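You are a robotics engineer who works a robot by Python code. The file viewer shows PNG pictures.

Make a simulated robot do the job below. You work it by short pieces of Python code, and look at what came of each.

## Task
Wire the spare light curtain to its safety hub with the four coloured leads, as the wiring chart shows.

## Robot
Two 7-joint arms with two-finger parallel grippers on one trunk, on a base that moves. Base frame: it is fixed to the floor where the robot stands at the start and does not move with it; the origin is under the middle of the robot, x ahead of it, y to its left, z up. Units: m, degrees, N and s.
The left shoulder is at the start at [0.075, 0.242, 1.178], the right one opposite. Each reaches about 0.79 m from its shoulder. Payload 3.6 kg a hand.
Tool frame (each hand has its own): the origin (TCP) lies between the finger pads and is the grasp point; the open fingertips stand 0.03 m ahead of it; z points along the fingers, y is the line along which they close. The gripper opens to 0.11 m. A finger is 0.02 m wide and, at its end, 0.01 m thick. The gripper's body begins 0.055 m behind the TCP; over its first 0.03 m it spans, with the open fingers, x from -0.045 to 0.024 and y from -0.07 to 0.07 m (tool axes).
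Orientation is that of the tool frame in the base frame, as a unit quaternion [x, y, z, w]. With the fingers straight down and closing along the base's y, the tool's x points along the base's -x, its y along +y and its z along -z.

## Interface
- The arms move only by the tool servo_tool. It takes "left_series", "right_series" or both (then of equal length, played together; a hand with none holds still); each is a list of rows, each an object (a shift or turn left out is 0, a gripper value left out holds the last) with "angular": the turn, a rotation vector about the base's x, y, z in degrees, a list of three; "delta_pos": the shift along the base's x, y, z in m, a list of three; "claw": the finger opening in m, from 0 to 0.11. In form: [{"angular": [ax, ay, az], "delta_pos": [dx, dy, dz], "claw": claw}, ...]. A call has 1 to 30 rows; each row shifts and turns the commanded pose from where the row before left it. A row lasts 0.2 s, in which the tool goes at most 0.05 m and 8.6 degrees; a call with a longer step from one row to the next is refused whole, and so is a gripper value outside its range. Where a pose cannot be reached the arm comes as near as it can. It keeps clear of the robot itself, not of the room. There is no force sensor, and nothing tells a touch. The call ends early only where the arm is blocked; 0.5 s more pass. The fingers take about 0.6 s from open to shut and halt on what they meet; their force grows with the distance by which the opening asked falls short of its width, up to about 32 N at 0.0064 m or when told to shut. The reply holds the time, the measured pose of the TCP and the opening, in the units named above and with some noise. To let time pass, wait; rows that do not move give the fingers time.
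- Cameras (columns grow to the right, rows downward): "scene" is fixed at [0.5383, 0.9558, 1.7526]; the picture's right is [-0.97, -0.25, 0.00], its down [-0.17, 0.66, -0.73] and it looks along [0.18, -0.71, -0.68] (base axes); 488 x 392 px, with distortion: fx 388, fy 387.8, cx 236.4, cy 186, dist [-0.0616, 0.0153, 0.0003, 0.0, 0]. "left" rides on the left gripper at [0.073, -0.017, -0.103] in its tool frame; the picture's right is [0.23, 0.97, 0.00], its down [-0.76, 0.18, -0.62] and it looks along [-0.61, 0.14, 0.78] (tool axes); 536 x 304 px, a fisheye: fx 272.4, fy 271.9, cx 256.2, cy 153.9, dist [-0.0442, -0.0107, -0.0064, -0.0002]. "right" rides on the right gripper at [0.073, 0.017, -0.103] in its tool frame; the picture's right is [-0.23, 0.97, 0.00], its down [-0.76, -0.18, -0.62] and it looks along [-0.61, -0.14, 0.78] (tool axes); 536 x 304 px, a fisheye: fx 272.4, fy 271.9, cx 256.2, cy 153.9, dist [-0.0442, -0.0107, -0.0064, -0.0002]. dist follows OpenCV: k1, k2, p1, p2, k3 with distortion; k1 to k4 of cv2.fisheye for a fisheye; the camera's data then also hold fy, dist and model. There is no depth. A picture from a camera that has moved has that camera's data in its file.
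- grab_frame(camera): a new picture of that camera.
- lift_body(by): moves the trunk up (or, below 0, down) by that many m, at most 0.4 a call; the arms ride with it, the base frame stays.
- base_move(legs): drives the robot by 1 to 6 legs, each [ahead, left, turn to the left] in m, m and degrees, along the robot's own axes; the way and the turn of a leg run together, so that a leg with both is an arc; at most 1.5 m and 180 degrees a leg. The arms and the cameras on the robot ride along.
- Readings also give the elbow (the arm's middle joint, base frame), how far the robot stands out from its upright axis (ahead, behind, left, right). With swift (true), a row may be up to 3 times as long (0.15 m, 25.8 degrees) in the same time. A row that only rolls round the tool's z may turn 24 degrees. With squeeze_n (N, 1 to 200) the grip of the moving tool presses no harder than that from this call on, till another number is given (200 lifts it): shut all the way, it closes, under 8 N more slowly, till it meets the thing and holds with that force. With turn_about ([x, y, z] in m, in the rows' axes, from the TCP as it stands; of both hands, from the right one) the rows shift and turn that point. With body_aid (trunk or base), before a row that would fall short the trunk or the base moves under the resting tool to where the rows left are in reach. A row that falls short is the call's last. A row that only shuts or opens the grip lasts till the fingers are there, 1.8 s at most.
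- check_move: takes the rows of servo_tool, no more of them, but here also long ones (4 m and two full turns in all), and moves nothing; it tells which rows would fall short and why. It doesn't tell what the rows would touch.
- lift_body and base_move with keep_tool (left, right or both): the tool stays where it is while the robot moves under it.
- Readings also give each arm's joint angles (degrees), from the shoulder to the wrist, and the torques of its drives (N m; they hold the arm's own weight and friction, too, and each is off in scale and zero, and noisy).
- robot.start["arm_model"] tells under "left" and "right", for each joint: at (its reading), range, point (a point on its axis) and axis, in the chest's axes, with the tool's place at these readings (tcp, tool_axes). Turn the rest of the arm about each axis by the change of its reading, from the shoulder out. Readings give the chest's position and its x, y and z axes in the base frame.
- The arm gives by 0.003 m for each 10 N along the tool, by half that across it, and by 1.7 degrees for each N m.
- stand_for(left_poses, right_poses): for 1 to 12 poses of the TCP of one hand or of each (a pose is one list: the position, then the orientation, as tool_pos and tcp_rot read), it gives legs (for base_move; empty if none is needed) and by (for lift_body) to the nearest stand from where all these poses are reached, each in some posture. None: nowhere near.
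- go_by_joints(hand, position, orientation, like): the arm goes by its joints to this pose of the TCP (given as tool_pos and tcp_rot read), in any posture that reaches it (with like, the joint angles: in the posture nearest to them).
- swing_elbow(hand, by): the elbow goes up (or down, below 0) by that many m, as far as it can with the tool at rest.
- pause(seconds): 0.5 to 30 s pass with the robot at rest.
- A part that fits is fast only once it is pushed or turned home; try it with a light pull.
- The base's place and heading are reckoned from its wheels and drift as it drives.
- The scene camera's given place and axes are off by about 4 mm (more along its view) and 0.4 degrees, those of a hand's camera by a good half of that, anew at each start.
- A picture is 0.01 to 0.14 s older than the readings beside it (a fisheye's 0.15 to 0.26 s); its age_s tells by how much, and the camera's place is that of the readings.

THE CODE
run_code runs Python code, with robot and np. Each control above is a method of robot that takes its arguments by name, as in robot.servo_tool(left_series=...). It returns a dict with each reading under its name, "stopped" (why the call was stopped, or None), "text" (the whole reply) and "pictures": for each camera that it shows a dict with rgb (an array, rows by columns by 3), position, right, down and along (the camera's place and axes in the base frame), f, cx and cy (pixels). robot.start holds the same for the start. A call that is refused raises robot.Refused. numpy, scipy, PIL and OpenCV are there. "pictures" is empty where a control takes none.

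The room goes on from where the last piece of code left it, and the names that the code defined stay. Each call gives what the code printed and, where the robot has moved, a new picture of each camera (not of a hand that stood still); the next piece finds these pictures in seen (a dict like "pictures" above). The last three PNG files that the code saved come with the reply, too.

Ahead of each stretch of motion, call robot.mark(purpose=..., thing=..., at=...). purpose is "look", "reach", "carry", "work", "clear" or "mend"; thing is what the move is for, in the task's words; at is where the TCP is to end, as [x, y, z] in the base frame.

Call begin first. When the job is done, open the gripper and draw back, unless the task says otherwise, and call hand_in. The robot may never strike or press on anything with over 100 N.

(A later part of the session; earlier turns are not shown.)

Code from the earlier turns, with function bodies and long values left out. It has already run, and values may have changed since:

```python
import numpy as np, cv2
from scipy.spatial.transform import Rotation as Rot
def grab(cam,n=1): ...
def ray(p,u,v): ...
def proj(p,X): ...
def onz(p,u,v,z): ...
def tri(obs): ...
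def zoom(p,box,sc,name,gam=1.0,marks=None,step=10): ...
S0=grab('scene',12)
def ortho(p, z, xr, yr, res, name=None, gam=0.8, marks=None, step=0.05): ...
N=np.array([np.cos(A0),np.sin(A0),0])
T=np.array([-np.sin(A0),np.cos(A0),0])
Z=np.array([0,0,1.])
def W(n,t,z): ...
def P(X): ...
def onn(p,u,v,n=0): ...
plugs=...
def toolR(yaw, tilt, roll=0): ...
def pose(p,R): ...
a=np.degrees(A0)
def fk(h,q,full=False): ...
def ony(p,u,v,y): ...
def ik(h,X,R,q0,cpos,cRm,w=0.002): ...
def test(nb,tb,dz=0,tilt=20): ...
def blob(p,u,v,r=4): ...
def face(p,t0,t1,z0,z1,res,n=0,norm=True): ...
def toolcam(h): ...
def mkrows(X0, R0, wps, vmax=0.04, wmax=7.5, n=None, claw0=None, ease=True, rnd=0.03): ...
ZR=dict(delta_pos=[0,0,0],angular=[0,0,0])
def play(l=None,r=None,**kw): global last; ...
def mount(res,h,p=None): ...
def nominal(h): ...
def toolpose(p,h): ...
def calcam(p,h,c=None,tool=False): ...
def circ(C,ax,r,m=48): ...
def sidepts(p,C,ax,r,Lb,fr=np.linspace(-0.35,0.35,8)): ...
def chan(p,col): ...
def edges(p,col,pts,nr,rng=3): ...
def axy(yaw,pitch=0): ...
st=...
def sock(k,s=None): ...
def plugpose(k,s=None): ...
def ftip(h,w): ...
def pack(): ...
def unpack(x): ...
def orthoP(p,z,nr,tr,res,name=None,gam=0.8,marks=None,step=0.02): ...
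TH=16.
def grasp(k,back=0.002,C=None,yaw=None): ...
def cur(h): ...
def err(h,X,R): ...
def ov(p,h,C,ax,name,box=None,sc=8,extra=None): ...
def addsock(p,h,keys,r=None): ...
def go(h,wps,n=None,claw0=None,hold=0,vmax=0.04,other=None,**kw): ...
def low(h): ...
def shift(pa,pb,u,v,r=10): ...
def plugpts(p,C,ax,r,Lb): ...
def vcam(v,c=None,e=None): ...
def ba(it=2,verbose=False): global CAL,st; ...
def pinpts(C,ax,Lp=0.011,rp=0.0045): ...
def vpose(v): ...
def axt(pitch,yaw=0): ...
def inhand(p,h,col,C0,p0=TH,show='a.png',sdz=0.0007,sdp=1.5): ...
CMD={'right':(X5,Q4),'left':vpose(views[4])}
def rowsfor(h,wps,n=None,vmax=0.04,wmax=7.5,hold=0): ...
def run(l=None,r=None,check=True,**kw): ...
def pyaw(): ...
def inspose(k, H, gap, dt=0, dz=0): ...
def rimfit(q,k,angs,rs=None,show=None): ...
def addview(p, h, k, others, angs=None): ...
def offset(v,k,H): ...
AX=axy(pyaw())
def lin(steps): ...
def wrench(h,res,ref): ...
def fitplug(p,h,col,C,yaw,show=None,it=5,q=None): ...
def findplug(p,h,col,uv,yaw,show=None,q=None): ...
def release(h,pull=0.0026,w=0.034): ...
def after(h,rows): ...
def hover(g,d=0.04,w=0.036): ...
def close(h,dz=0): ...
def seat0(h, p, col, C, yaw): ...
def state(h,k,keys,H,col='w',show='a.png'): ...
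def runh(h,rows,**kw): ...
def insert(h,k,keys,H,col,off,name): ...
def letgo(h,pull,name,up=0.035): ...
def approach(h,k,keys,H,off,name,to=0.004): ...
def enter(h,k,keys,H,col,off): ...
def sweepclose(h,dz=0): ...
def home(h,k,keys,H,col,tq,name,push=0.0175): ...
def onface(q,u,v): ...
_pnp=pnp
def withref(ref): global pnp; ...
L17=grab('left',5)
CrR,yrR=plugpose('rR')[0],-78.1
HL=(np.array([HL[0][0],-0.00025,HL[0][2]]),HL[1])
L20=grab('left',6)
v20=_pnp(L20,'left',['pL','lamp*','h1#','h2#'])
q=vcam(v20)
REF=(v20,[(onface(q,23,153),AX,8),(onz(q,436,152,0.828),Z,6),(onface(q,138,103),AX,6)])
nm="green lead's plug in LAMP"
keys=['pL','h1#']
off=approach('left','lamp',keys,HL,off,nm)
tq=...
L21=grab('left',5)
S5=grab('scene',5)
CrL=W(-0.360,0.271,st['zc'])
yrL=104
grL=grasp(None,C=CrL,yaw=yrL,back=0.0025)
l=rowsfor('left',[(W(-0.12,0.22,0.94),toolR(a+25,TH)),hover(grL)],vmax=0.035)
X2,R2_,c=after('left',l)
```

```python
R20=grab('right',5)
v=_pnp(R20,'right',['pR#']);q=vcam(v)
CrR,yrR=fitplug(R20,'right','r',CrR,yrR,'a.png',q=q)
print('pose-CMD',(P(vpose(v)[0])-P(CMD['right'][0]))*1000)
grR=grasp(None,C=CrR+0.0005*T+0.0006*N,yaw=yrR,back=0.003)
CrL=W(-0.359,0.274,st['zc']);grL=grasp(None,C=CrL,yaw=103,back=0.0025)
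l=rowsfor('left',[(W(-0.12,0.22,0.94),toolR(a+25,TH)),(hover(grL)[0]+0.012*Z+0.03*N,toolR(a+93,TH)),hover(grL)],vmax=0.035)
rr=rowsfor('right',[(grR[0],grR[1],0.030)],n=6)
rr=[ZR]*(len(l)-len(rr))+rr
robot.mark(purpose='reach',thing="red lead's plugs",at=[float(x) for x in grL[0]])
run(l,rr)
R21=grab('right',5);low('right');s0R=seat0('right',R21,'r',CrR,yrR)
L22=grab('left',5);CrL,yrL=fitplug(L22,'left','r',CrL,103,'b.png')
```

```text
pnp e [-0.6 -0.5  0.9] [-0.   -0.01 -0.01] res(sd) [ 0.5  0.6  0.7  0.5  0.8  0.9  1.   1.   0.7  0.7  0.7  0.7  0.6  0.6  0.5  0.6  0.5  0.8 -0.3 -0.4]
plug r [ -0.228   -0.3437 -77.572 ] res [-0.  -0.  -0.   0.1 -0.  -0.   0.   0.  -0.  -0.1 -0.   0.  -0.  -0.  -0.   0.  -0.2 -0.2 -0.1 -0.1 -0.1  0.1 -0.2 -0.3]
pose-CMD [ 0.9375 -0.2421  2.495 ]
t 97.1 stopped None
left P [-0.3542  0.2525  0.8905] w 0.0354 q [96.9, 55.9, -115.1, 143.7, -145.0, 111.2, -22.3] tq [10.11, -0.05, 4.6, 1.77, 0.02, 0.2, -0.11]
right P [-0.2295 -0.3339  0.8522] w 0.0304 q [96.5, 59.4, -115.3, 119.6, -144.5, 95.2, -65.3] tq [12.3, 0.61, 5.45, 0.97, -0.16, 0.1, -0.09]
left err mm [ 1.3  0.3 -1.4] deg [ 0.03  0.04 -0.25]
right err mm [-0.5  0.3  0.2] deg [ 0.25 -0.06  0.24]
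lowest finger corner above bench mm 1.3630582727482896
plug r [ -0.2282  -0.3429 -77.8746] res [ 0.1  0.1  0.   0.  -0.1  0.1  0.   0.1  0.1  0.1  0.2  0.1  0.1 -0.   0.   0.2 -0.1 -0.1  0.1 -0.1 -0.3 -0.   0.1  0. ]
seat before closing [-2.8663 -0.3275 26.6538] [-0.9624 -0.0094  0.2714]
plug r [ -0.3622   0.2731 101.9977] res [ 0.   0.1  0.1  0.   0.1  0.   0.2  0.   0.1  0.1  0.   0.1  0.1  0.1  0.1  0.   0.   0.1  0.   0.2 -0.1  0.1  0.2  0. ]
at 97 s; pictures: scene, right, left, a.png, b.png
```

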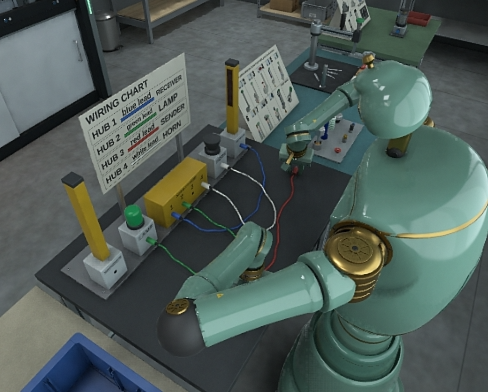

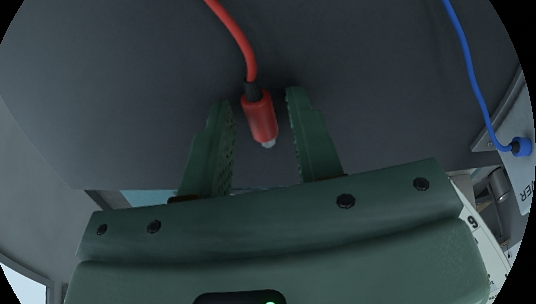

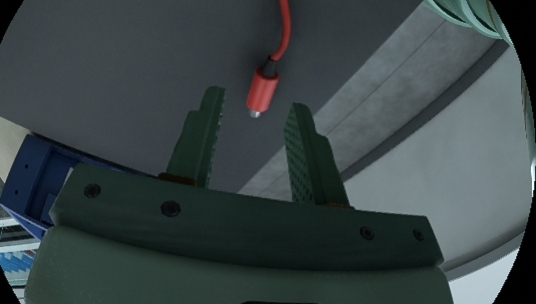

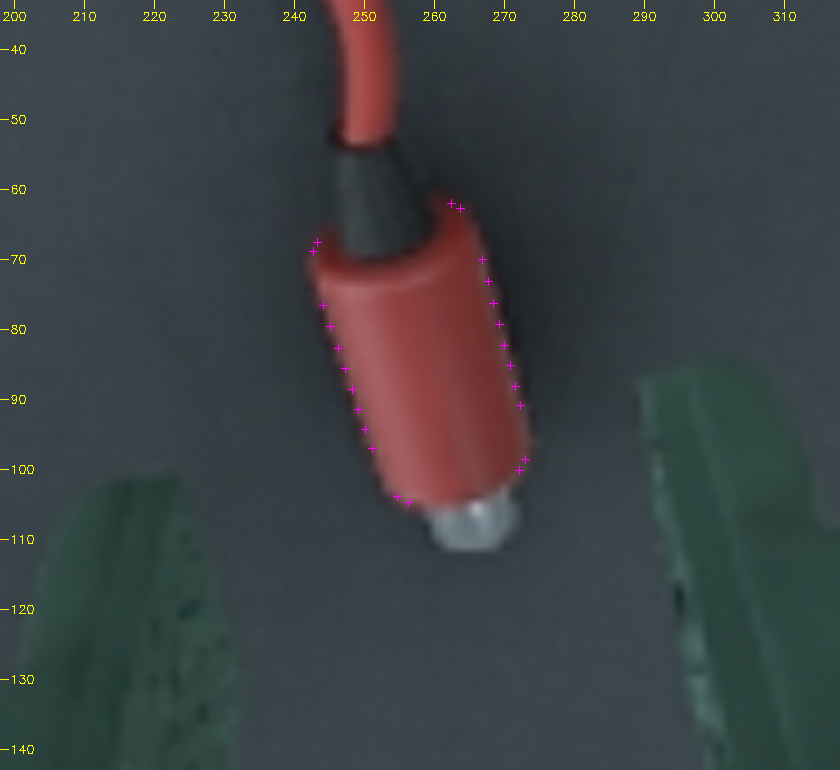

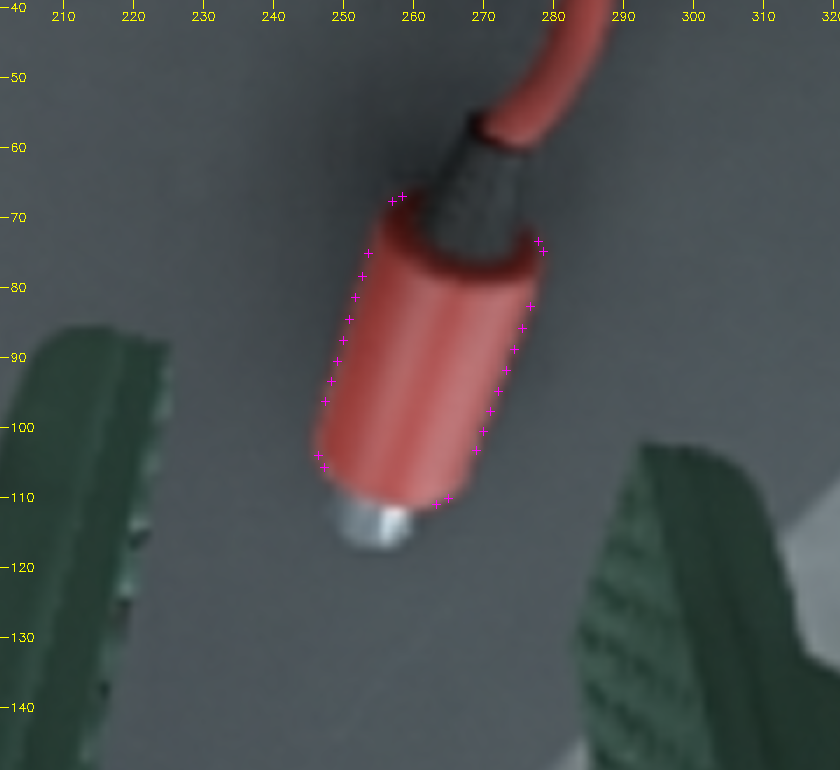

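```python
grL=grasp(None,C=CrL-0.0006*N,yaw=yrL,back=0.003)
run(rowsfor('left',[(grL[0],grL[1],0.030)],n=6),None)
L23=grab('left',5);low('left');s0L=seat0('left',L23,'r',CrL,yrL)
R22=grab('right',5);s0R=seat0('right',R22,'r',CrR,yrR)
if abs(s0L[0][1])<0.004 and 0.0245<s0L[0][2]<0.0278 and -0.006<s0L[0][0]<0:
    c=[dict(delta_pos=[0,0,0],angular=[0,0,0],claw=0.0)]
    run(c,c,check=False)
    L24=grab('left',5);R23=grab('right',5)
    HL=inhand(L24,'left','r',s0L[0],s0L[1],show='a.png');HR=inhand(R23,'right','r',s0R[0],s0R[1],show='b.png')
```

```text
t 98.8 stopped None
left P [-0.3612  0.2634  0.8551] w 0.0308 q [91.8, 57.0, -119.2, 141.7, -151.6, 106.7, -21.5] tq [9.82, 0.57, 4.39, 2.59, 0.0, 0.2, -0.07]
left err mm [-0.1  1.  -0.4] deg [ 0.03  0.09 -0.19]
lowest finger corner above bench mm 0.7750197593009365
plug r [ -0.3624   0.2731 102.3418] res [ 0.1  0.1  0.2  0.1  0.   0.2  0.1 -0.   0.   0.2  0.1 -0.1  0.2  0.   0.2  0.  -0.1  0.  -0.1  0.1  0.1  0.2  0.  -0.3]
seat before closing [-1.8782 -0.2491 26.1185] [-0.9611  0.0092  0.2761]
plug r [ -0.2284  -0.3438 -78.0579] res [-0.1 -0.1 -0.   0.   0.  -0.1 -0.   0.1 -0.2  0.   0.1  0.2  0.1 -0.  -0.1 -0.  -0.2 -0.3 -0.1 -0.1 -0.3 -0.2  0.1 -0.1]
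seat before closing [-3.8478 -0.6035 26.8911] [-0.9622 -0.0124  0.2722]
t 99.5 stopped None
left P [-0.3616  0.2638  0.8556] w 0.0145 q [91.8, 57.1, -119.2, 141.9, -151.6, 106.8, -21.6] tq [8.66, 0.2, 4.2, 2.64, -0.04, 0.16, -0.02]
right P [-0.2299 -0.3337  0.8529] w 0.0146 q [96.5, 59.3, -115.3, 119.5, -144.4, 95.2, -65.2] tq [11.87, -0.24, 5.53, 0.87, -0.13, 0.07, -0.08]
left err mm [-0.5  1.4  0.1] deg [ 0.05  0.09 -0.17]
right err mm [ 0.7 -0.2  0.7] deg [ 0.27 -0.08  0.25]
in hand [-1.37 -0.45 26.24 15.43  0.06] res [ 0.2  0.1 -0.  -0.2  0.   0.   0.2 -0.1 -0.1 -0.1 -0.2  0.3 -0.  -0.4]
in hand [-3.62  0.08 26.77 14.88  0.03] res [-0.   0.1  0.1 -0.  -0.2  0.1  0.1  0.  -0.1 -0.2 -0.3 -0.  -0.  -0.3]
at 100 s; pictures: scene, right, left, a.png, b.png
```

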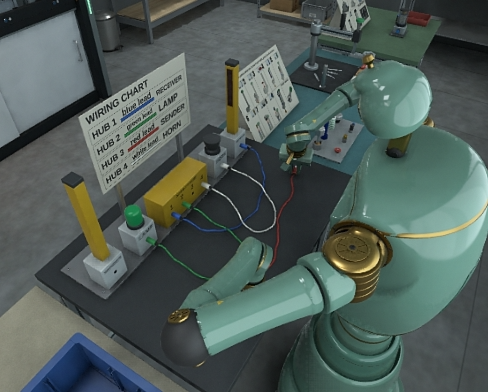

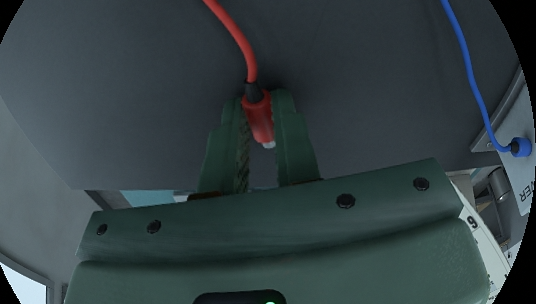

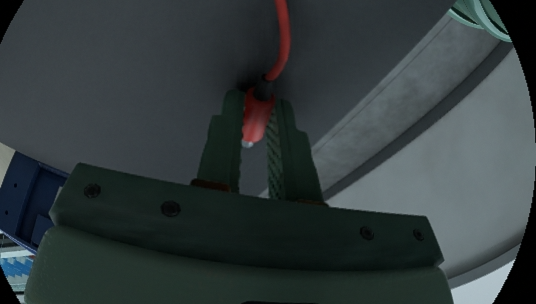

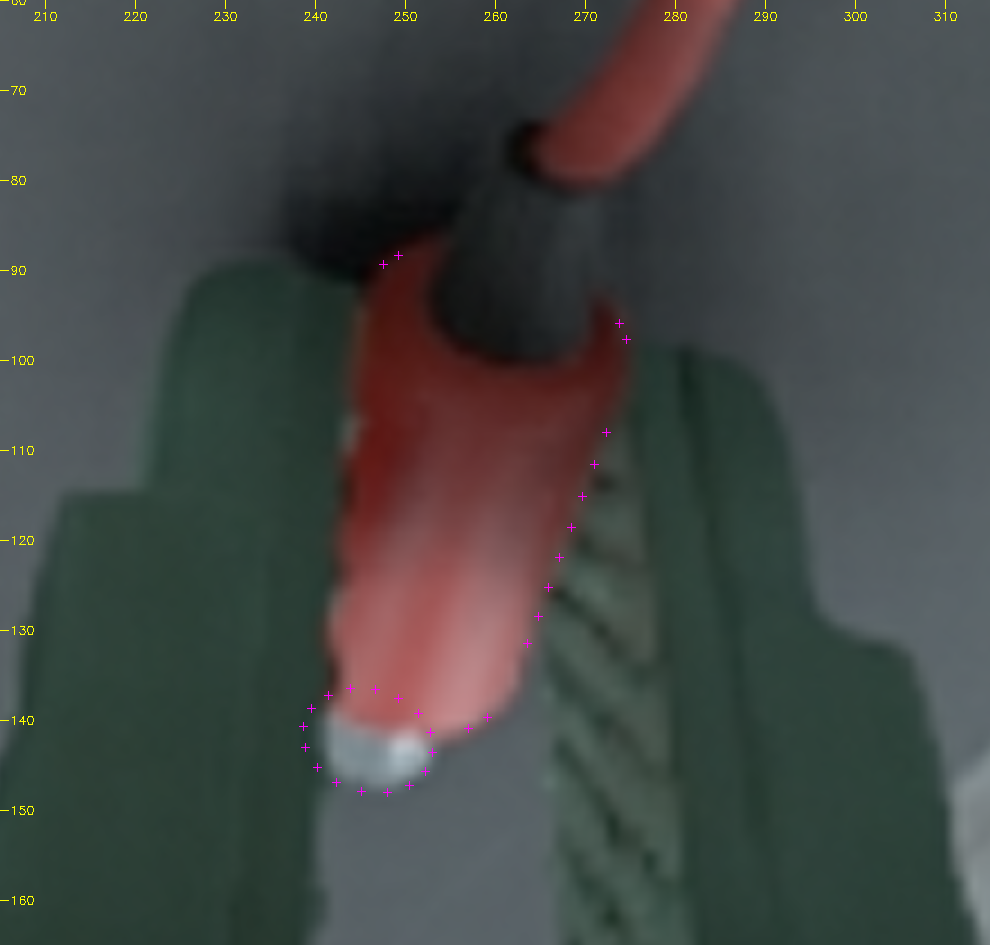

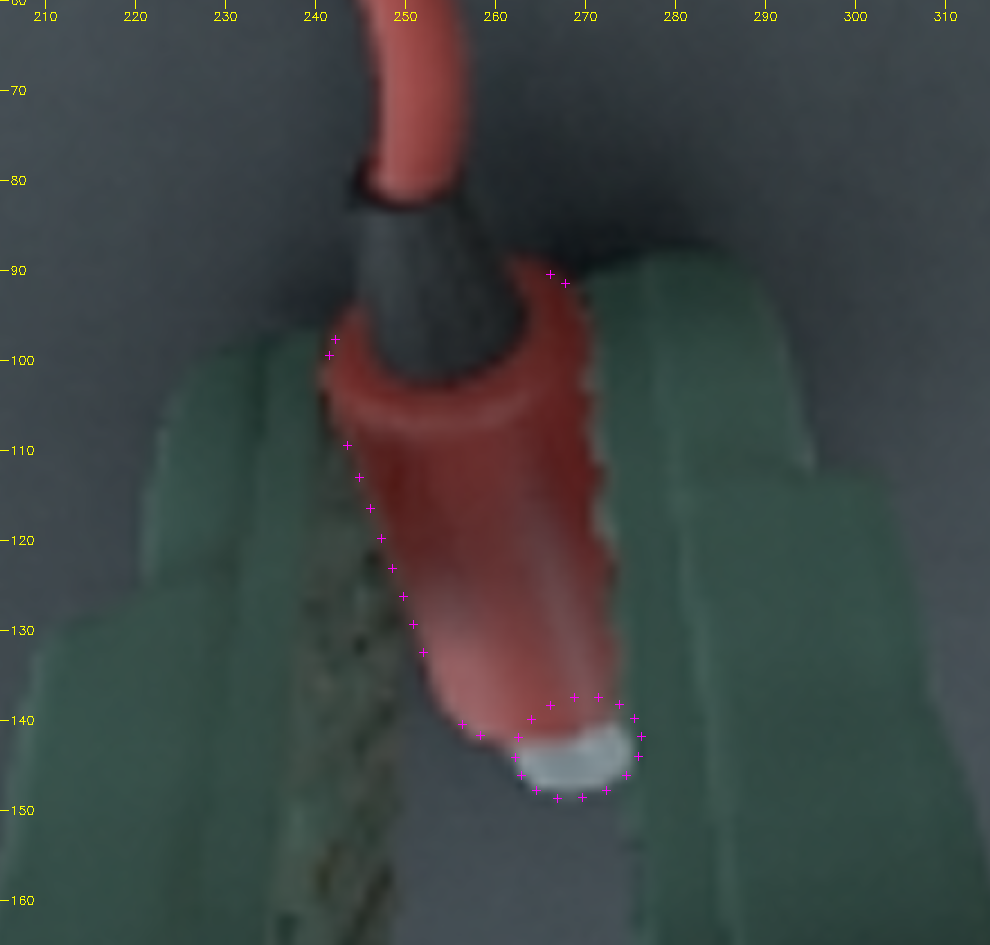

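```python
from scipy.interpolate import PchipInterpolator
def spl(h,wps,knots):
    X0,R0_=CMD[h];Xs=np.array([X0]+[w[0] for w in wps]);Rs=[R0_]+[w[1] for w in wps]
    rv=np.array([(R*R0_.inv()).as_rotvec() for R in Rs]);k=np.r_[0,knots];u=np.arange(k[-1]+1)
    kk=np.r_[-1,k,k[-1]+1];ext=lambda A:np.vstack([A[:1],A,A[-1:]])
    PX=PchipInterpolator(kk,ext(Xs))(u);PR=Rot.from_rotvec(PchipInterpolator(kk,ext(rv))(u))
    return [dict(delta_pos=[float(x) for x in PX[i+1]-PX[i]],angular=[float(x) for x in (PR[i+1]*PR[i].inv()).as_rotvec(degrees=True)]) for i in range(len(u)-1)],PX
HL=(np.array([HL[0][0],-0.00025,HL[0][2]]),HL[1]);HR=(np.array([HR[0][0],0.00018,HR[0][2]]),axt(15.2))
preL=inspose('pL',HL,0.014);preR=inspose('h3',HR,0.014)
kn=[4,11,18,21,23]
l,PL=spl('left',[(W(-0.33,0.26,0.905),toolR(a+93,TH)),(W(-0.2,0.29,0.99),toolR(a+50,TH)),(W(-0.09,0.335,0.925),toolR(a+6,TH)),(inspose('pL',HL,0.025)[0]+0.002*Z,preL[1]),preL],kn)
rr,PRr=spl('right',[(W(-0.222,-0.305,0.91),toolR(a-70,TH)),(W(-0.16,-0.15,0.995),toolR(a-36,TH)),(W(-0.085,-0.027,0.945),toolR(a-4,TH)),(inspose('h3',HR,0.025)[0]+0.006*Z,preR[1]),preR],kn)
print(np.round(np.linalg.norm(PL-PRr,axis=1),3));print(max(np.linalg.norm(x['angular']) for x in l+rr),max(np.linalg.norm(x['delta_pos']) for x in l+rr))
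robot.mark(purpose='carry',thing="red lead's plugs to HUB 3 and SENDER",at=[float(x) for x in preR[0]])
run(l,rr)
L25=grab('left',6);R24=grab('right',6)
HL2=inhand(L25,'left','r',HL[0],15.4,show='a.png');HR2=inhand(R24,'right','r',HR[0],15.2,show='b.png')
```

```text
[0.611 0.607 0.598 0.587 0.575 0.562 0.544 0.524 0.501 0.479 0.459 0.442 0.426 0.41  0.395 0.382 0.371 0.364 0.363 0.363 0.363 0.362 0.362 0.362]
7.32298880448328 0.03133773786232385
t 104.5 stopped None
left P [-0.0413  0.3398  0.8956] w 0.0145 q [103.7, 50.1, -116.2, 82.7, -110.5, 64.5, -162.6] tq [15.88, -0.03, 6.6, -0.91, -0.24, -0.28, -0.03]
right P [-0.0501 -0.0219  0.8943] w 0.0146 q [97.0, 6.1, -106.9, 69.7, -122.6, 79.0, -133.8] tq [19.04, 0.17, 5.75, -0.68, -0.28, -0.22, -0.07]
left err mm [0.4 1.2 0.3] deg [-0.18  0.19 -0.01]
right err mm [-0.6 -0.8  0.2] deg [0.48 0.06 0.01]
in hand [-1.34 -0.44 26.49 15.52  0.01] res [ 0.2 -0.   0.1  0.  -0.1 -0.1  0.1  0.1 -0.   0.   0.1  0.3  0.1 -0.4]
in hand [-3.52  0.16 26.81 14.73 -0.06] res [-0.  -0.   0.1  0.1  0.2  0.2 -0.1 -0.2 -0.  -0.1 -0.3 -0.1  0.2 -0. ]
at 104 s; pictures: scene, right, left, a.png, b.png
```

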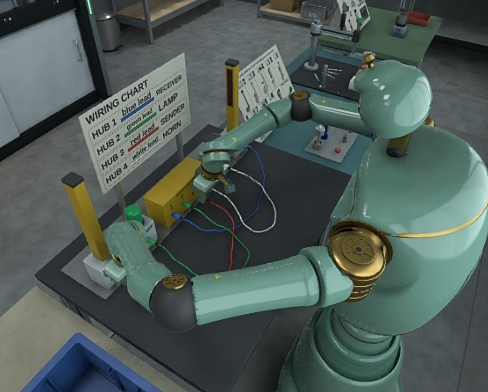

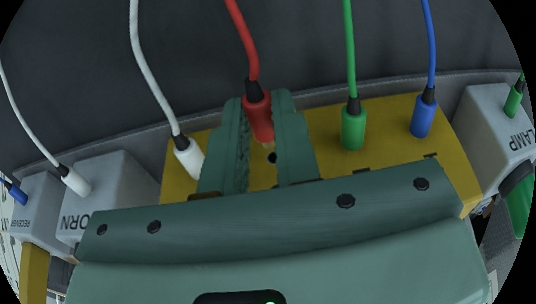

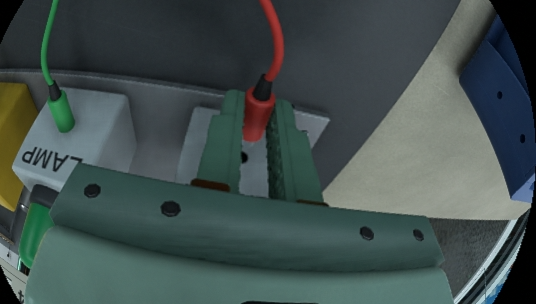

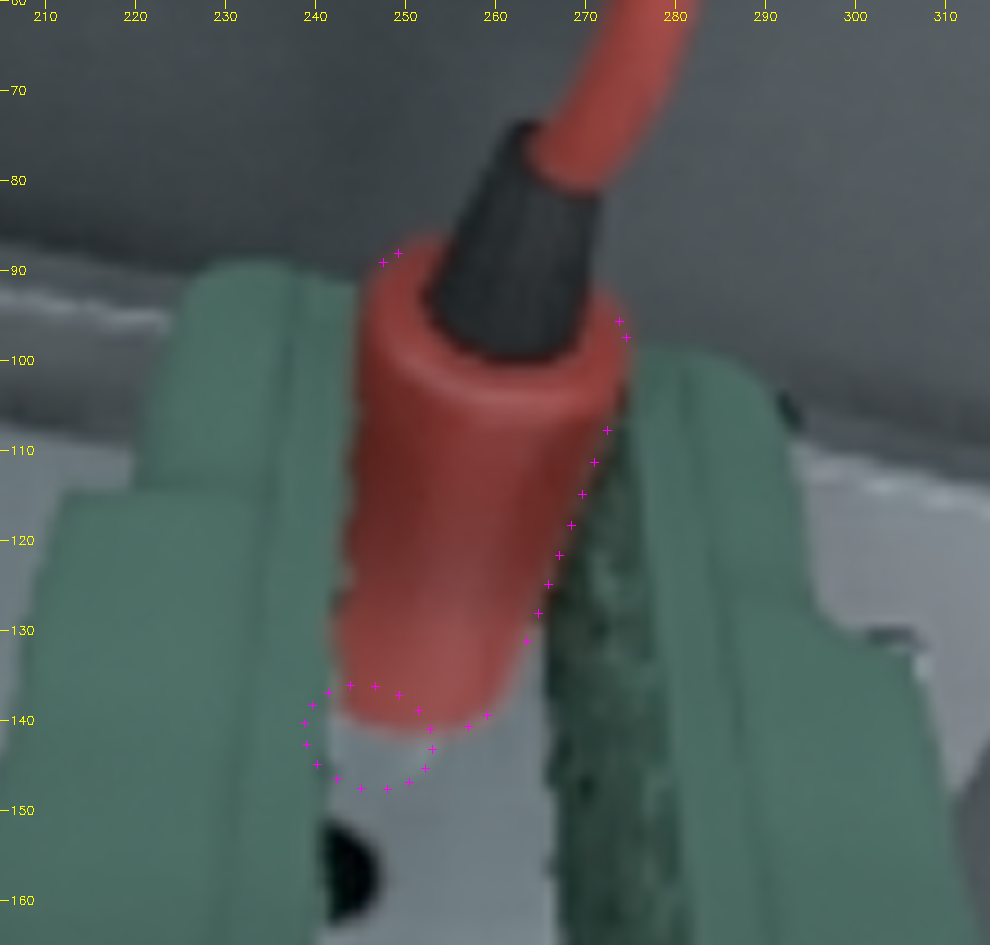

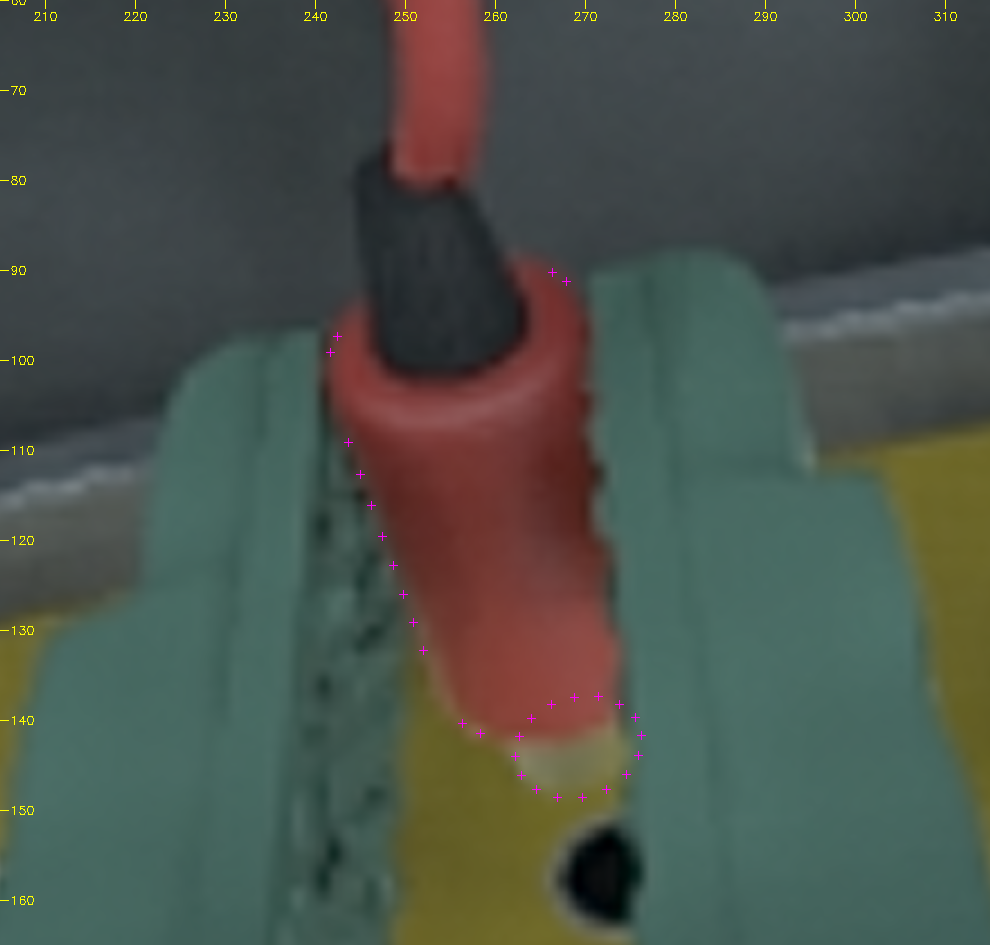

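```python
v24=_pnp(R24,'right',['h3*','h2#','h1#','horn#','lamp#'])
off=offset(v24,'h3',HR)
q=vcam(v24)
zoom(R24,(0,60,536,230),2.5,'a.png',0.7,proj(q,np.vstack([circ(sock('h3'),AX,0.0049,12)]+[plugpts(q,sock(k)-0.0143*AX,AX,0.0079,0.0279)[0] for k in('h1','h2','horn','lamp')])),step=20)
```

```text
pnp e [-0.5  0.3  0.2] [ 0.02  0.   -0.02] res(sd) [-2.7 -0.5  1.   0.9  1.   0.8  1.   0.7  0.3  0.5  0.4  0.8  0.   0.2  0.5  0.6  0.4  0.9 -2.7 -1.6  0.  -1.1  1.2  1.1  0.8  0.7  0.6  0.7  0.6
  0.2 -0.8 -0.8 -0.5 -0.5 -0.3 -0.3  0.1 -0.1 -1.9 -1.9  1.9  0.5  1.7  1.8  2.1  2.3  1.9  2.2  2.4  1.6  0.9  0.9  0.8  0.7  0.6  0.6  0.5  0.6
 -0.2  1.  -0.6 -0.8 -0.1 -0.4 -0.2 -0.3 -0.5 -0.4 -0.3 -0.2  0.7  1.   1.   1.1  1.1  1.4  1.3  1.4 -0.9 -0.5 -0.6 -0.7]
socket - tip: gap,t,z mm [15.28  0.66 -0.17] plug yaw,pitch err -0.0 -0.21 pose-CMD [-1.1 -0.7  0.4]
at 104 s; pictures: a.png
```

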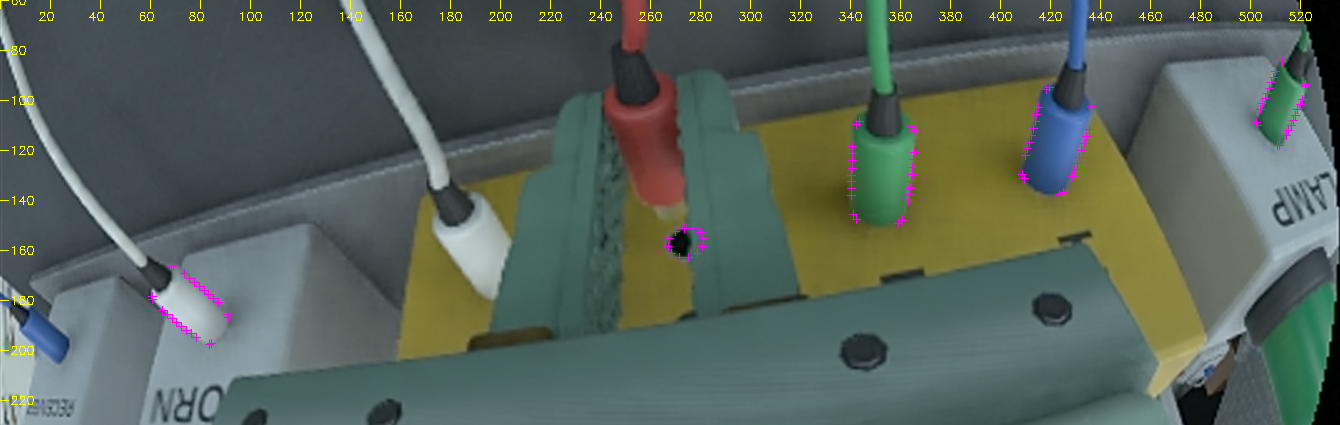

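```python
REF=(v24,[(onface(q,69,221),AX,7),(onface(q,517,144),AX,7),(onface(q,121,154),AX,6),(onface(q,468,89),AX,5)])
withref(REF)
nm="red lead's plug in HUB 3";keys=['h2#','h1#']
off[1]-=0.0001
off=approach('right','h3',keys,HR,off,nm)
tq=None
if np.abs(off[1:]).max()<0.0015: tq=enter('right','h3',keys,HR,'r',off)
if tq: lag=home('right','h3',keys,HR,'r',tq,nm,push=0.017)
```

```text
t 105.4 stopped None
right P [-0.0385 -0.0202  0.8944] w 0.0146 q [96.6, 4.7, -106.7, 65.7, -121.4, 78.6, -136.5] tq [19.02, 0.09, 5.65, -0.64, -0.24, -0.17, -0.06]
right err mm [ 0.   0.7 -0.2] deg [ 0.55  0.05 -0.03]
pnp e [-1.  -0.1 -0. ] [-0.    0.03 -0.02] res(sd) [ 0.6 -1.  -1.2 -0.9 -2.2 -0.4 -0.2 -1.4  0.9  0.7  0.8  0.5  0.4  0.5  0.3  0.4  0.5  0.4  0.6  0.3  0.4  0.5  0.3  0.7 -3.3 -2.2 -1.  -1.7  0.8
  0.6  0.5  0.4  0.4  0.2 -0.1 -0.2 -0.6 -0.3 -0.5 -0.2 -0.2  0.1  0.2  0.3 -1.5 -0.9  0.4 -0.1]
socket - tip [ 3.78 -1.08  0.52] pose-CMD [-0.9  0.4 -0.2]
t 106.8 stopped None
right P [-0.0314 -0.0226  0.8945] w 0.0146 q [96.4, 3.5, -106.7, 62.2, -120.2, 78.9, -139.2] tq [20.62, 0.45, 5.27, -2.64, -0.92, -0.67, -0.11]
right err mm [-2.5  0.  -0.7] deg [0.18 0.48 0.07]
force by hand (n,t,z) N [ 4.4 -0.5 -0.5] res [ 0.49 -0.93 -0.25 -0.61  0.1   0.03 -0.05]
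pnp e [-0.3  0.4  0.5] [ 0.44 -0.   -0.05] res(sd) [ 1.9 -4.1 -0.7 -0.6 -7.8 -0.4  0.7 -0.4  1.   0.9  0.8  0.7  0.5  0.1  0.4  0.1  1.1  0.6  0.9  1.1  1.2  1.3  0.6  0.4 -3.  -2.9  0.  -1.2  0.7
  0.7  0.6  0.4  0.2  0.2  0.1 -0.  -0.6 -0.4 -0.3 -0.3  0.  -0.   0.3  0.1 -1.7 -1.1  0.4 -0.3]
in hand [-3.58  0.12 26.74 14.06 -0.17] res [-0.1  0.   0.2  0.1  0.2  0.2 -0.1 -1.2 -0.2 -0.1 -0.3 -0.1  0.1 -0.1]
>>> socket - tip mm [-3.79  0.19 -0.29]
pose-CMD mm [-2.94  0.27 -0.18] [0.62 0.48 0.02]
t 108.1 stopped None
right P [-0.0226 -0.0222  0.895 ] w 0.0146 q [95.7, 1.0, -106.3, 55.6, -117.7, 79.8, -144.3] tq [26.96, 2.61, 6.59, -7.75, -3.92, -4.38, -0.13]
right err mm [-11.4   0.3  -2.1] deg [0.44 1.83 0.04]
force by hand (n,t,z) N [26.1  4.1 -1.1] res [ 0.55 -1.26 -0.36 -0.87  0.13  0.04 -0.07]
pnp e [-0.1  0.5  2.5] [ 0.14 -0.02 -0.14] res(sd) [-0.1 -2.1 -0.1 -1.3 -0.9 -0.8  0.2  0.3  0.9  0.9  0.6  0.7  0.5  0.5  0.6  0.3  0.6  0.3  0.5  0.9  1.2  1.2  0.7  1.6 -3.1 -2.6 -0.7 -2.5  0.8
  0.7  0.6  0.4  0.2  0.1  0.  -0.2 -0.6 -0.4 -0.4 -0.1  0.   0.1  0.1  0.5 -1.9 -1.2  0.3 -0.4]
in hand [-3.5   0.13 26.7  13.99 -0.1 ] res [-0.1 -0.1  0.3  0.1  0.1  0.1  0.  -0.5 -0.4  0.  -0.3 -0.1 -0.1 -0.1]
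>>> socket - tip mm [-11.41   0.07  -0.11]
pose-CMD mm [-11.68   0.61   0.37] [ 0.58  1.82 -0.1 ]
t 109.0 stopped None
right P [-0.0239 -0.022   0.8949] w 0.0146 q [96.3, 2.9, -106.8, 60.7, -120.1, 78.3, -139.7] tq [17.79, -1.34, 4.98, 0.75, 0.85, 0.92, -0.08]
right err mm [ 1.5 -0.6 -0.9] deg [-0.1  -0.03  0.01]
force by hand (n,t,z) N [-7.  -1.3  0.6] res [ 0.56 -0.55 -0.29 -0.29  0.07  0.   -0.02]
pnp e [1.3 0.8 0.5] [ 0.19  0.02 -0.02] res(sd) [ 2.7 -1.6 -0.4  0.1 -3.3 -0.9  0.4 -2.4  1.   0.8  0.7  0.7  0.7  0.4  0.2  0.2  0.5  0.4  0.6  0.5  0.9  1.   1.   0.8 -3.5 -2.8 -0.5 -1.8  1.
  0.5  0.4  0.4  0.1  0.   0.1 -0.3 -0.7 -0.6 -0.2  0.   0.   0.2  0.3  0.5 -2.2 -1.4  0.3 -0.3]
in hand [-3.31  0.13 26.66 13.62 -0.13] res [-0.1  0.   0.1  0.1  0.2  0.1 -0.  -0.4 -0.4  0.  -0.2  0.1 -0.5 -0.1]
>>> socket - tip mm [-11.08   0.04  -0.6 ]
pose-CMD mm [ 2.46  0.56 -0.47] [ 0.1  -0.02 -0.01]
depth under pull 0.011081859083865808
at 109 s; pictures: scene, right, a.png, b.png, c.png
```

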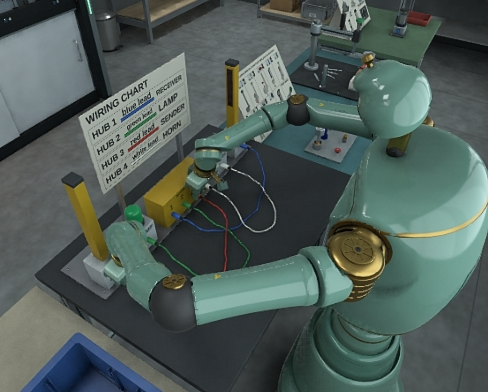

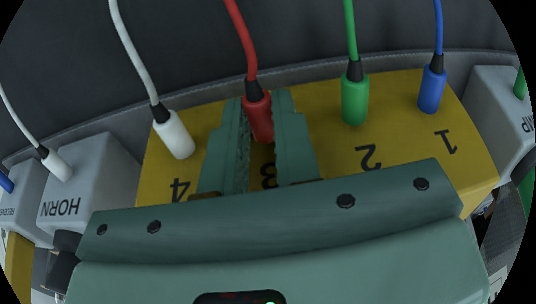

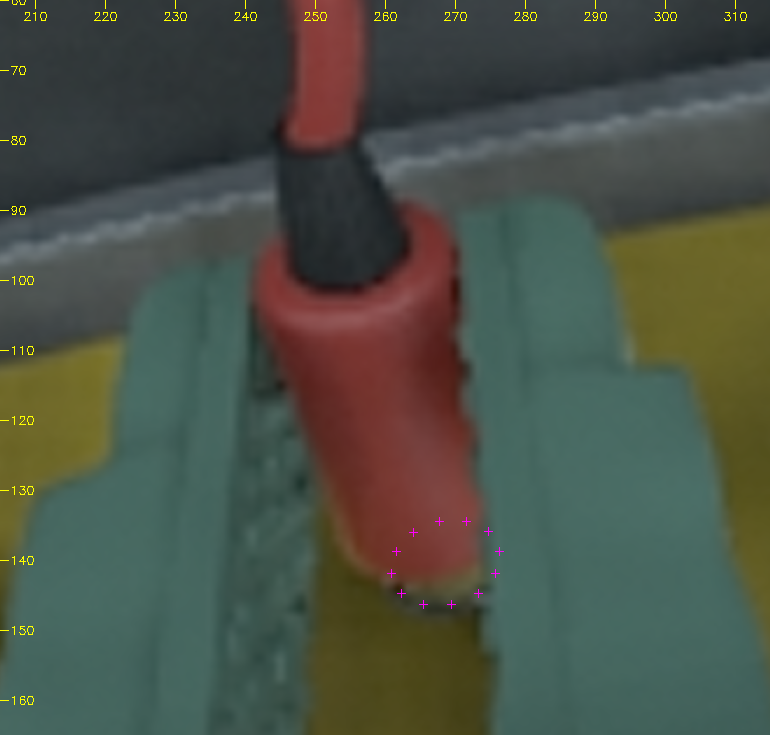

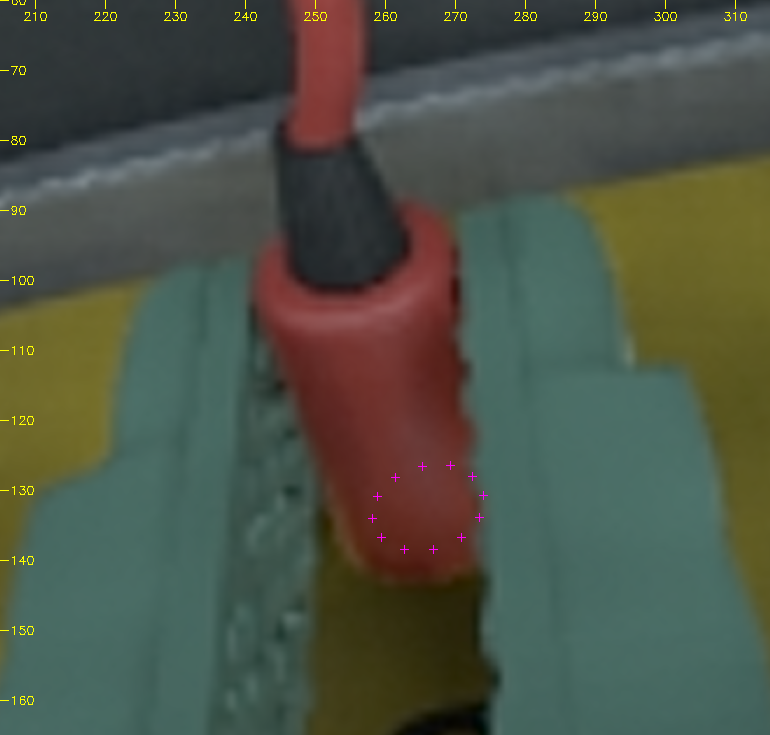

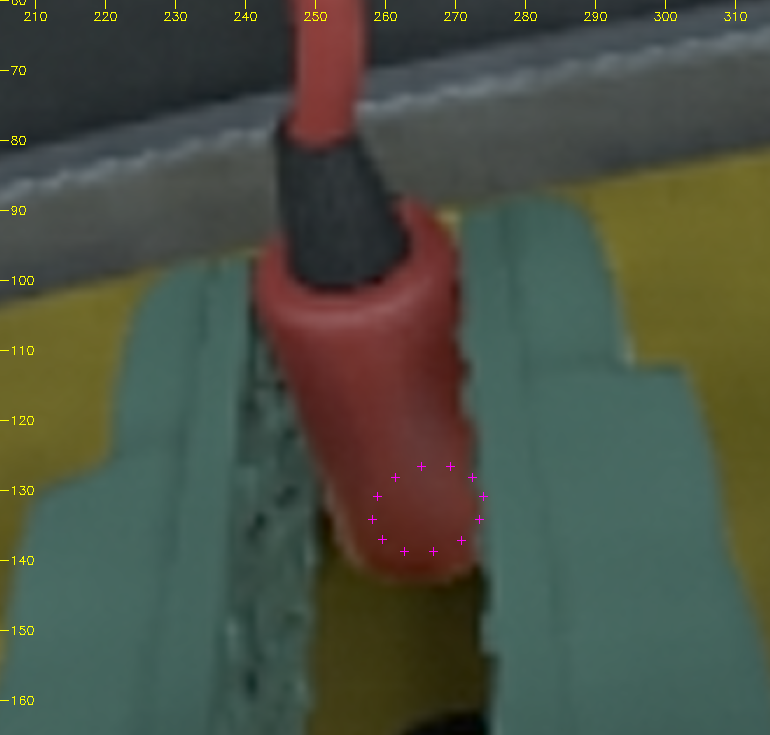

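```python
pnp=_pnp
def leave(h,pull,name,X2,yaw):
    rel=release(h,pull);X,R,c=after(h,rel);zt=R.apply([0,0,1.])
    rel+=mkrows(X,R,[(X-0.05*zt,R,0.034),(X2,toolR(a+yaw,TH),0.11)],claw0=0.034,vmax=0.035)
    robot.mark(purpose='clear',thing=name,at=[float(x) for x in X2])
    runh(h,rel)
leave('right',0.0032,nm,W(-0.17,-0.13,1.08),0)
L26=grab('left',6)
v21=_pnp(L21,'left',['pL','h1#','h2#','h3']);q=vcam(v21)
HL2=inhand(L26,'left','r',HL[0],15.4,show=None)
q26=calcam(L26,'left')
v26=_pnp(L26,'left',['pL*','lamp#'],ref=(v21,[(onface(q,257,144),AX,9),(onz(q,436,117,0.828),Z,6),(onface(q,204,70),AX,6)]))
off=offset(v26,'pL',HL)
q=vcam(v26)
zoom(L26,(0,70,360,210),3.6,'a.png',0.7,proj(q,np.vstack([circ(sock('pL'),AX,0.0049,12),plugpts(q,sock('lamp')-0.0143*AX,AX,0.0079,0.0279)[0]])),step=20)
```

```text
t 112.0 stopped None
right P [-0.172  -0.1292  1.0796] w 0.1099 q [123.0, 35.0, -101.3, 115.6, -116.0, 96.7, -130.2] tq [14.36, -1.27, 5.98, -2.54, -0.13, -0.06, -0.13]
right err mm [-2.1  1.9  0.4] deg [0.36 0.04 0.18]
pnp e [-0.  -0.1 -1.4] [-0.01  0.01  0.05] res(sd) [ 0.2 -0.6  1.  -0.8 -0.3 -0.3 -0.2  0.   0.2  0.3  0.5  0.6  0.5  0.5  0.2  0.1  0.2  0.1 -0.2 -0.3  0.   0.5 -1.2 -1.6 -0.5  0.4  0.3  1.3  1.3
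  1.4  1.   1.2  1.5  1.3  1.1  1.1  0.9  1.1  1.1  1.  -0.4  0.5 -2.2 -2.8]
in hand [-1.32 -0.43 26.47 15.54 -0.07] res [ 0.1  0.  -0.1 -0.1  0.   0.1  0.3  0.   0.  -0.   0.1  0.4 -0.  -0.4]
pnp e [ 0.2 -0.6  1.3] [ 0.02 -0.01 -0.05] res(sd) [  1.3  -0.5  -1.5   0.5  -3.8   1.5  57.2 -98.5  -0.1   0.    0.3   0.4   0.4   0.7   0.8   0.9   1.4   1.3   1.2   1.1   1.    0.9   0.9   0.9
   0.3   0.9  -0.9  -1.3]
socket - tip: gap,t,z mm [13.97 -0.36 -1.17] plug yaw,pitch err 0.03 -0.16 pose-CMD [0.1 0.4 1.3]
at 112 s; pictures: scene, right, a.png
```

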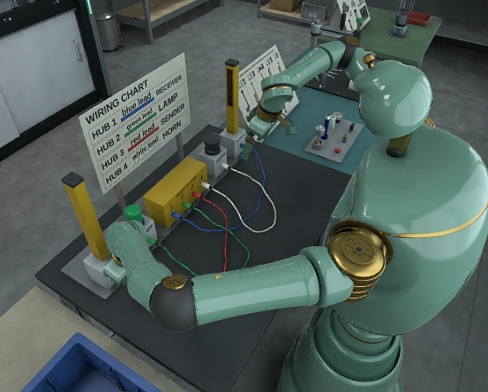

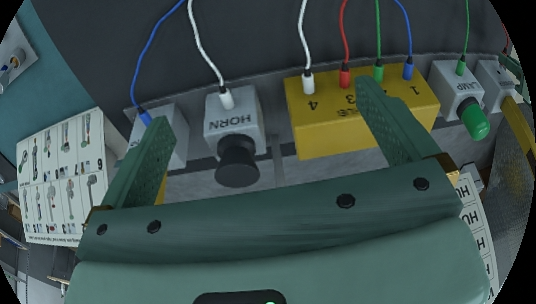

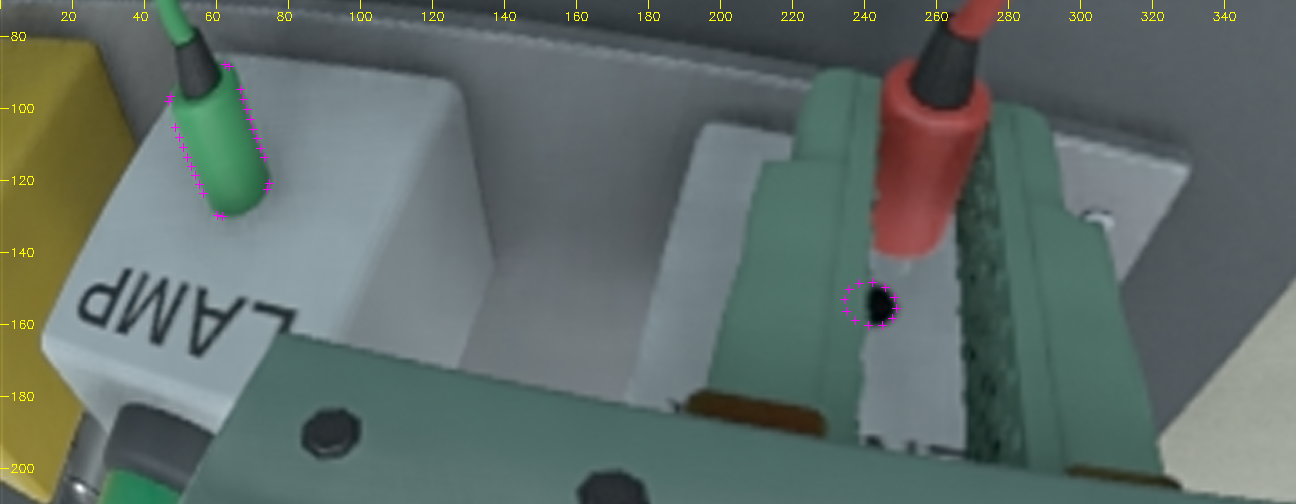

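```python
q=vcam(v21)
v26=_pnp(L26,'left',['pL*','lamp#'],ref=(v21,[(onface(q,257,144),AX,9),(onface(q,294,88),AX,5)]))
off=offset(v26,'pL',HL)
q=vcam(v26)
REF=(v26,[(onface(q,42,154),AX,8),(onface(q,124,96),AX,6),(onz(q,326,118,0.828),Z,6)])
withref(REF)
nm="red lead's plug in SENDER";keys=['lamp#']
assert np.abs(off[1:]).max()<0.002
off=approach('left','pL',keys,HL,off,nm)
tq=None
if np.abs(off[1:]).max()<0.0015: tq=enter('left','pL',keys,HL,'r',off)
if tq: lag=home('left','pL',keys,HL,'r',tq,nm,push=0.017)
```

```text
pnp e [-0.1 -0.5  1.5] [-0.02 -0.    0.  ] res(sd) [ 0.5 -0.1  0.2 -0.5 -5.3  1.1  0.5  0.7  0.8  1.1  1.   1.3  1.2  1.3  0.8  0.7  0.5  0.5  0.4  0.3  0.3  0.3 -0.2  0.5 -0.3 -0.8]
socket - tip: gap,t,z mm [14.28 -0.29 -1.39] plug yaw,pitch err 0.08 -0.16 pose-CMD [-0.2  0.3  1.5]
t 113.1 stopped None
left P [-0.0323  0.3413  0.8943] w 0.0145 q [103.0, 48.4, -115.6, 79.6, -109.2, 64.5, -164.3] tq [15.58, -0.97, 6.74, -1.33, -0.11, -0.17, -0.09]
left err mm [-0.2  0.6  2.5] deg [-0.03  0.04 -0.02]
pnp e [-0.7 -0.4 -0.9] [-0.07  0.04  0.04] res(sd) [-0.7  1.6  1.6 -0.8 -0.8 -2.   0.1  0.3  0.7  0.9  0.7  1.   1.3  1.1  1.   0.8  0.8  0.7  0.7  0.7  0.6  0.5 -0.3  0.1 -0.9 -1.4]
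socket - tip [ 4.52  0.26 -0.13] pose-CMD [-0.8  0.1  1.5]
t 114.3 stopped None
left P [-0.0244  0.3396  0.8958] w 0.0145 q [102.5, 46.8, -115.2, 76.7, -108.1, 64.9, -165.9] tq [16.8, -1.14, 7.19, -1.58, -0.25, -1.0, -0.14]
left err mm [-3.5 -0.7  1.1] deg [-0.05  0.3   0.09]
force by hand (n,t,z) N [ 4.2 -0.7 -1.3] res [ 0.61  0.66 -0.28  0.17  0.1  -0.12 -0.05]
pnp e [0.4 0.3 1.4] [-0.02  0.02  0.03] res(sd) [ 0.6  1.2 -3.1 -1.1  0.4 -0.2  0.5  0.7  0.7  0.8  1.1  1.2  1.3  1.6  0.5  0.4  0.4  0.4  0.3  0.2  0.1 -0.  -0.6  0.1 -0.8 -1.3]
in hand [-1.37 -0.43 26.3  14.6   0.01] res [ 0.2 -0.   0.  -0.1  0.1 -0.   0.3 -0.  -0.1 -0.2 -0.   0.1 -0.2 -0.3]
>>> socket - tip mm [-3.57  0.57 -1.19]
pose-CMD mm [-3.11 -0.34  2.58] [-0.07  0.33  0.12]
t 115.8 stopped None
left P [-0.015   0.3412  0.8957] w 0.0146 q [101.5, 43.9, -114.6, 70.9, -104.9, 66.8, -170.6] tq [21.55, -3.18, 10.42, -6.2, -2.26, -4.73, -0.06]
left err mm [-9.6  0.3  1.8] deg [0.32 1.84 0.14]
force by hand (n,t,z) N [26.7  1.3 -5. ] res [ 0.55  0.02 -0.28 -0.16  0.12 -0.05  0.03]
pnp e [-2.3  0.7  1.3] [-0.04  0.02  0.05] res(sd) [-0.7  0.2  0.7  0.3  0.2 -1.6  0.3  0.3  0.3  0.5  0.7  0.8  1.   1.1  0.9  0.8  0.8  0.6  0.6  0.4  0.5  0.3 -0.4  0.2 -0.9 -1.4]
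in hand [-0.65 -0.36 26.26 14.76 -0.1 ] res [ 0.1  0.1 -0.2 -0.1  0.1  0.   0.3  0.1 -0.2 -0.1 -0.2  0.  -0.1 -0.3]
>>> socket - tip mm [-10.24   0.11  -0.54]
pose-CMD mm [-12.04   0.12   3.03] [0.27 1.86 0.19]
NOT HOME
at 116 s; pictures: scene, right, left, a.png, b.png
```

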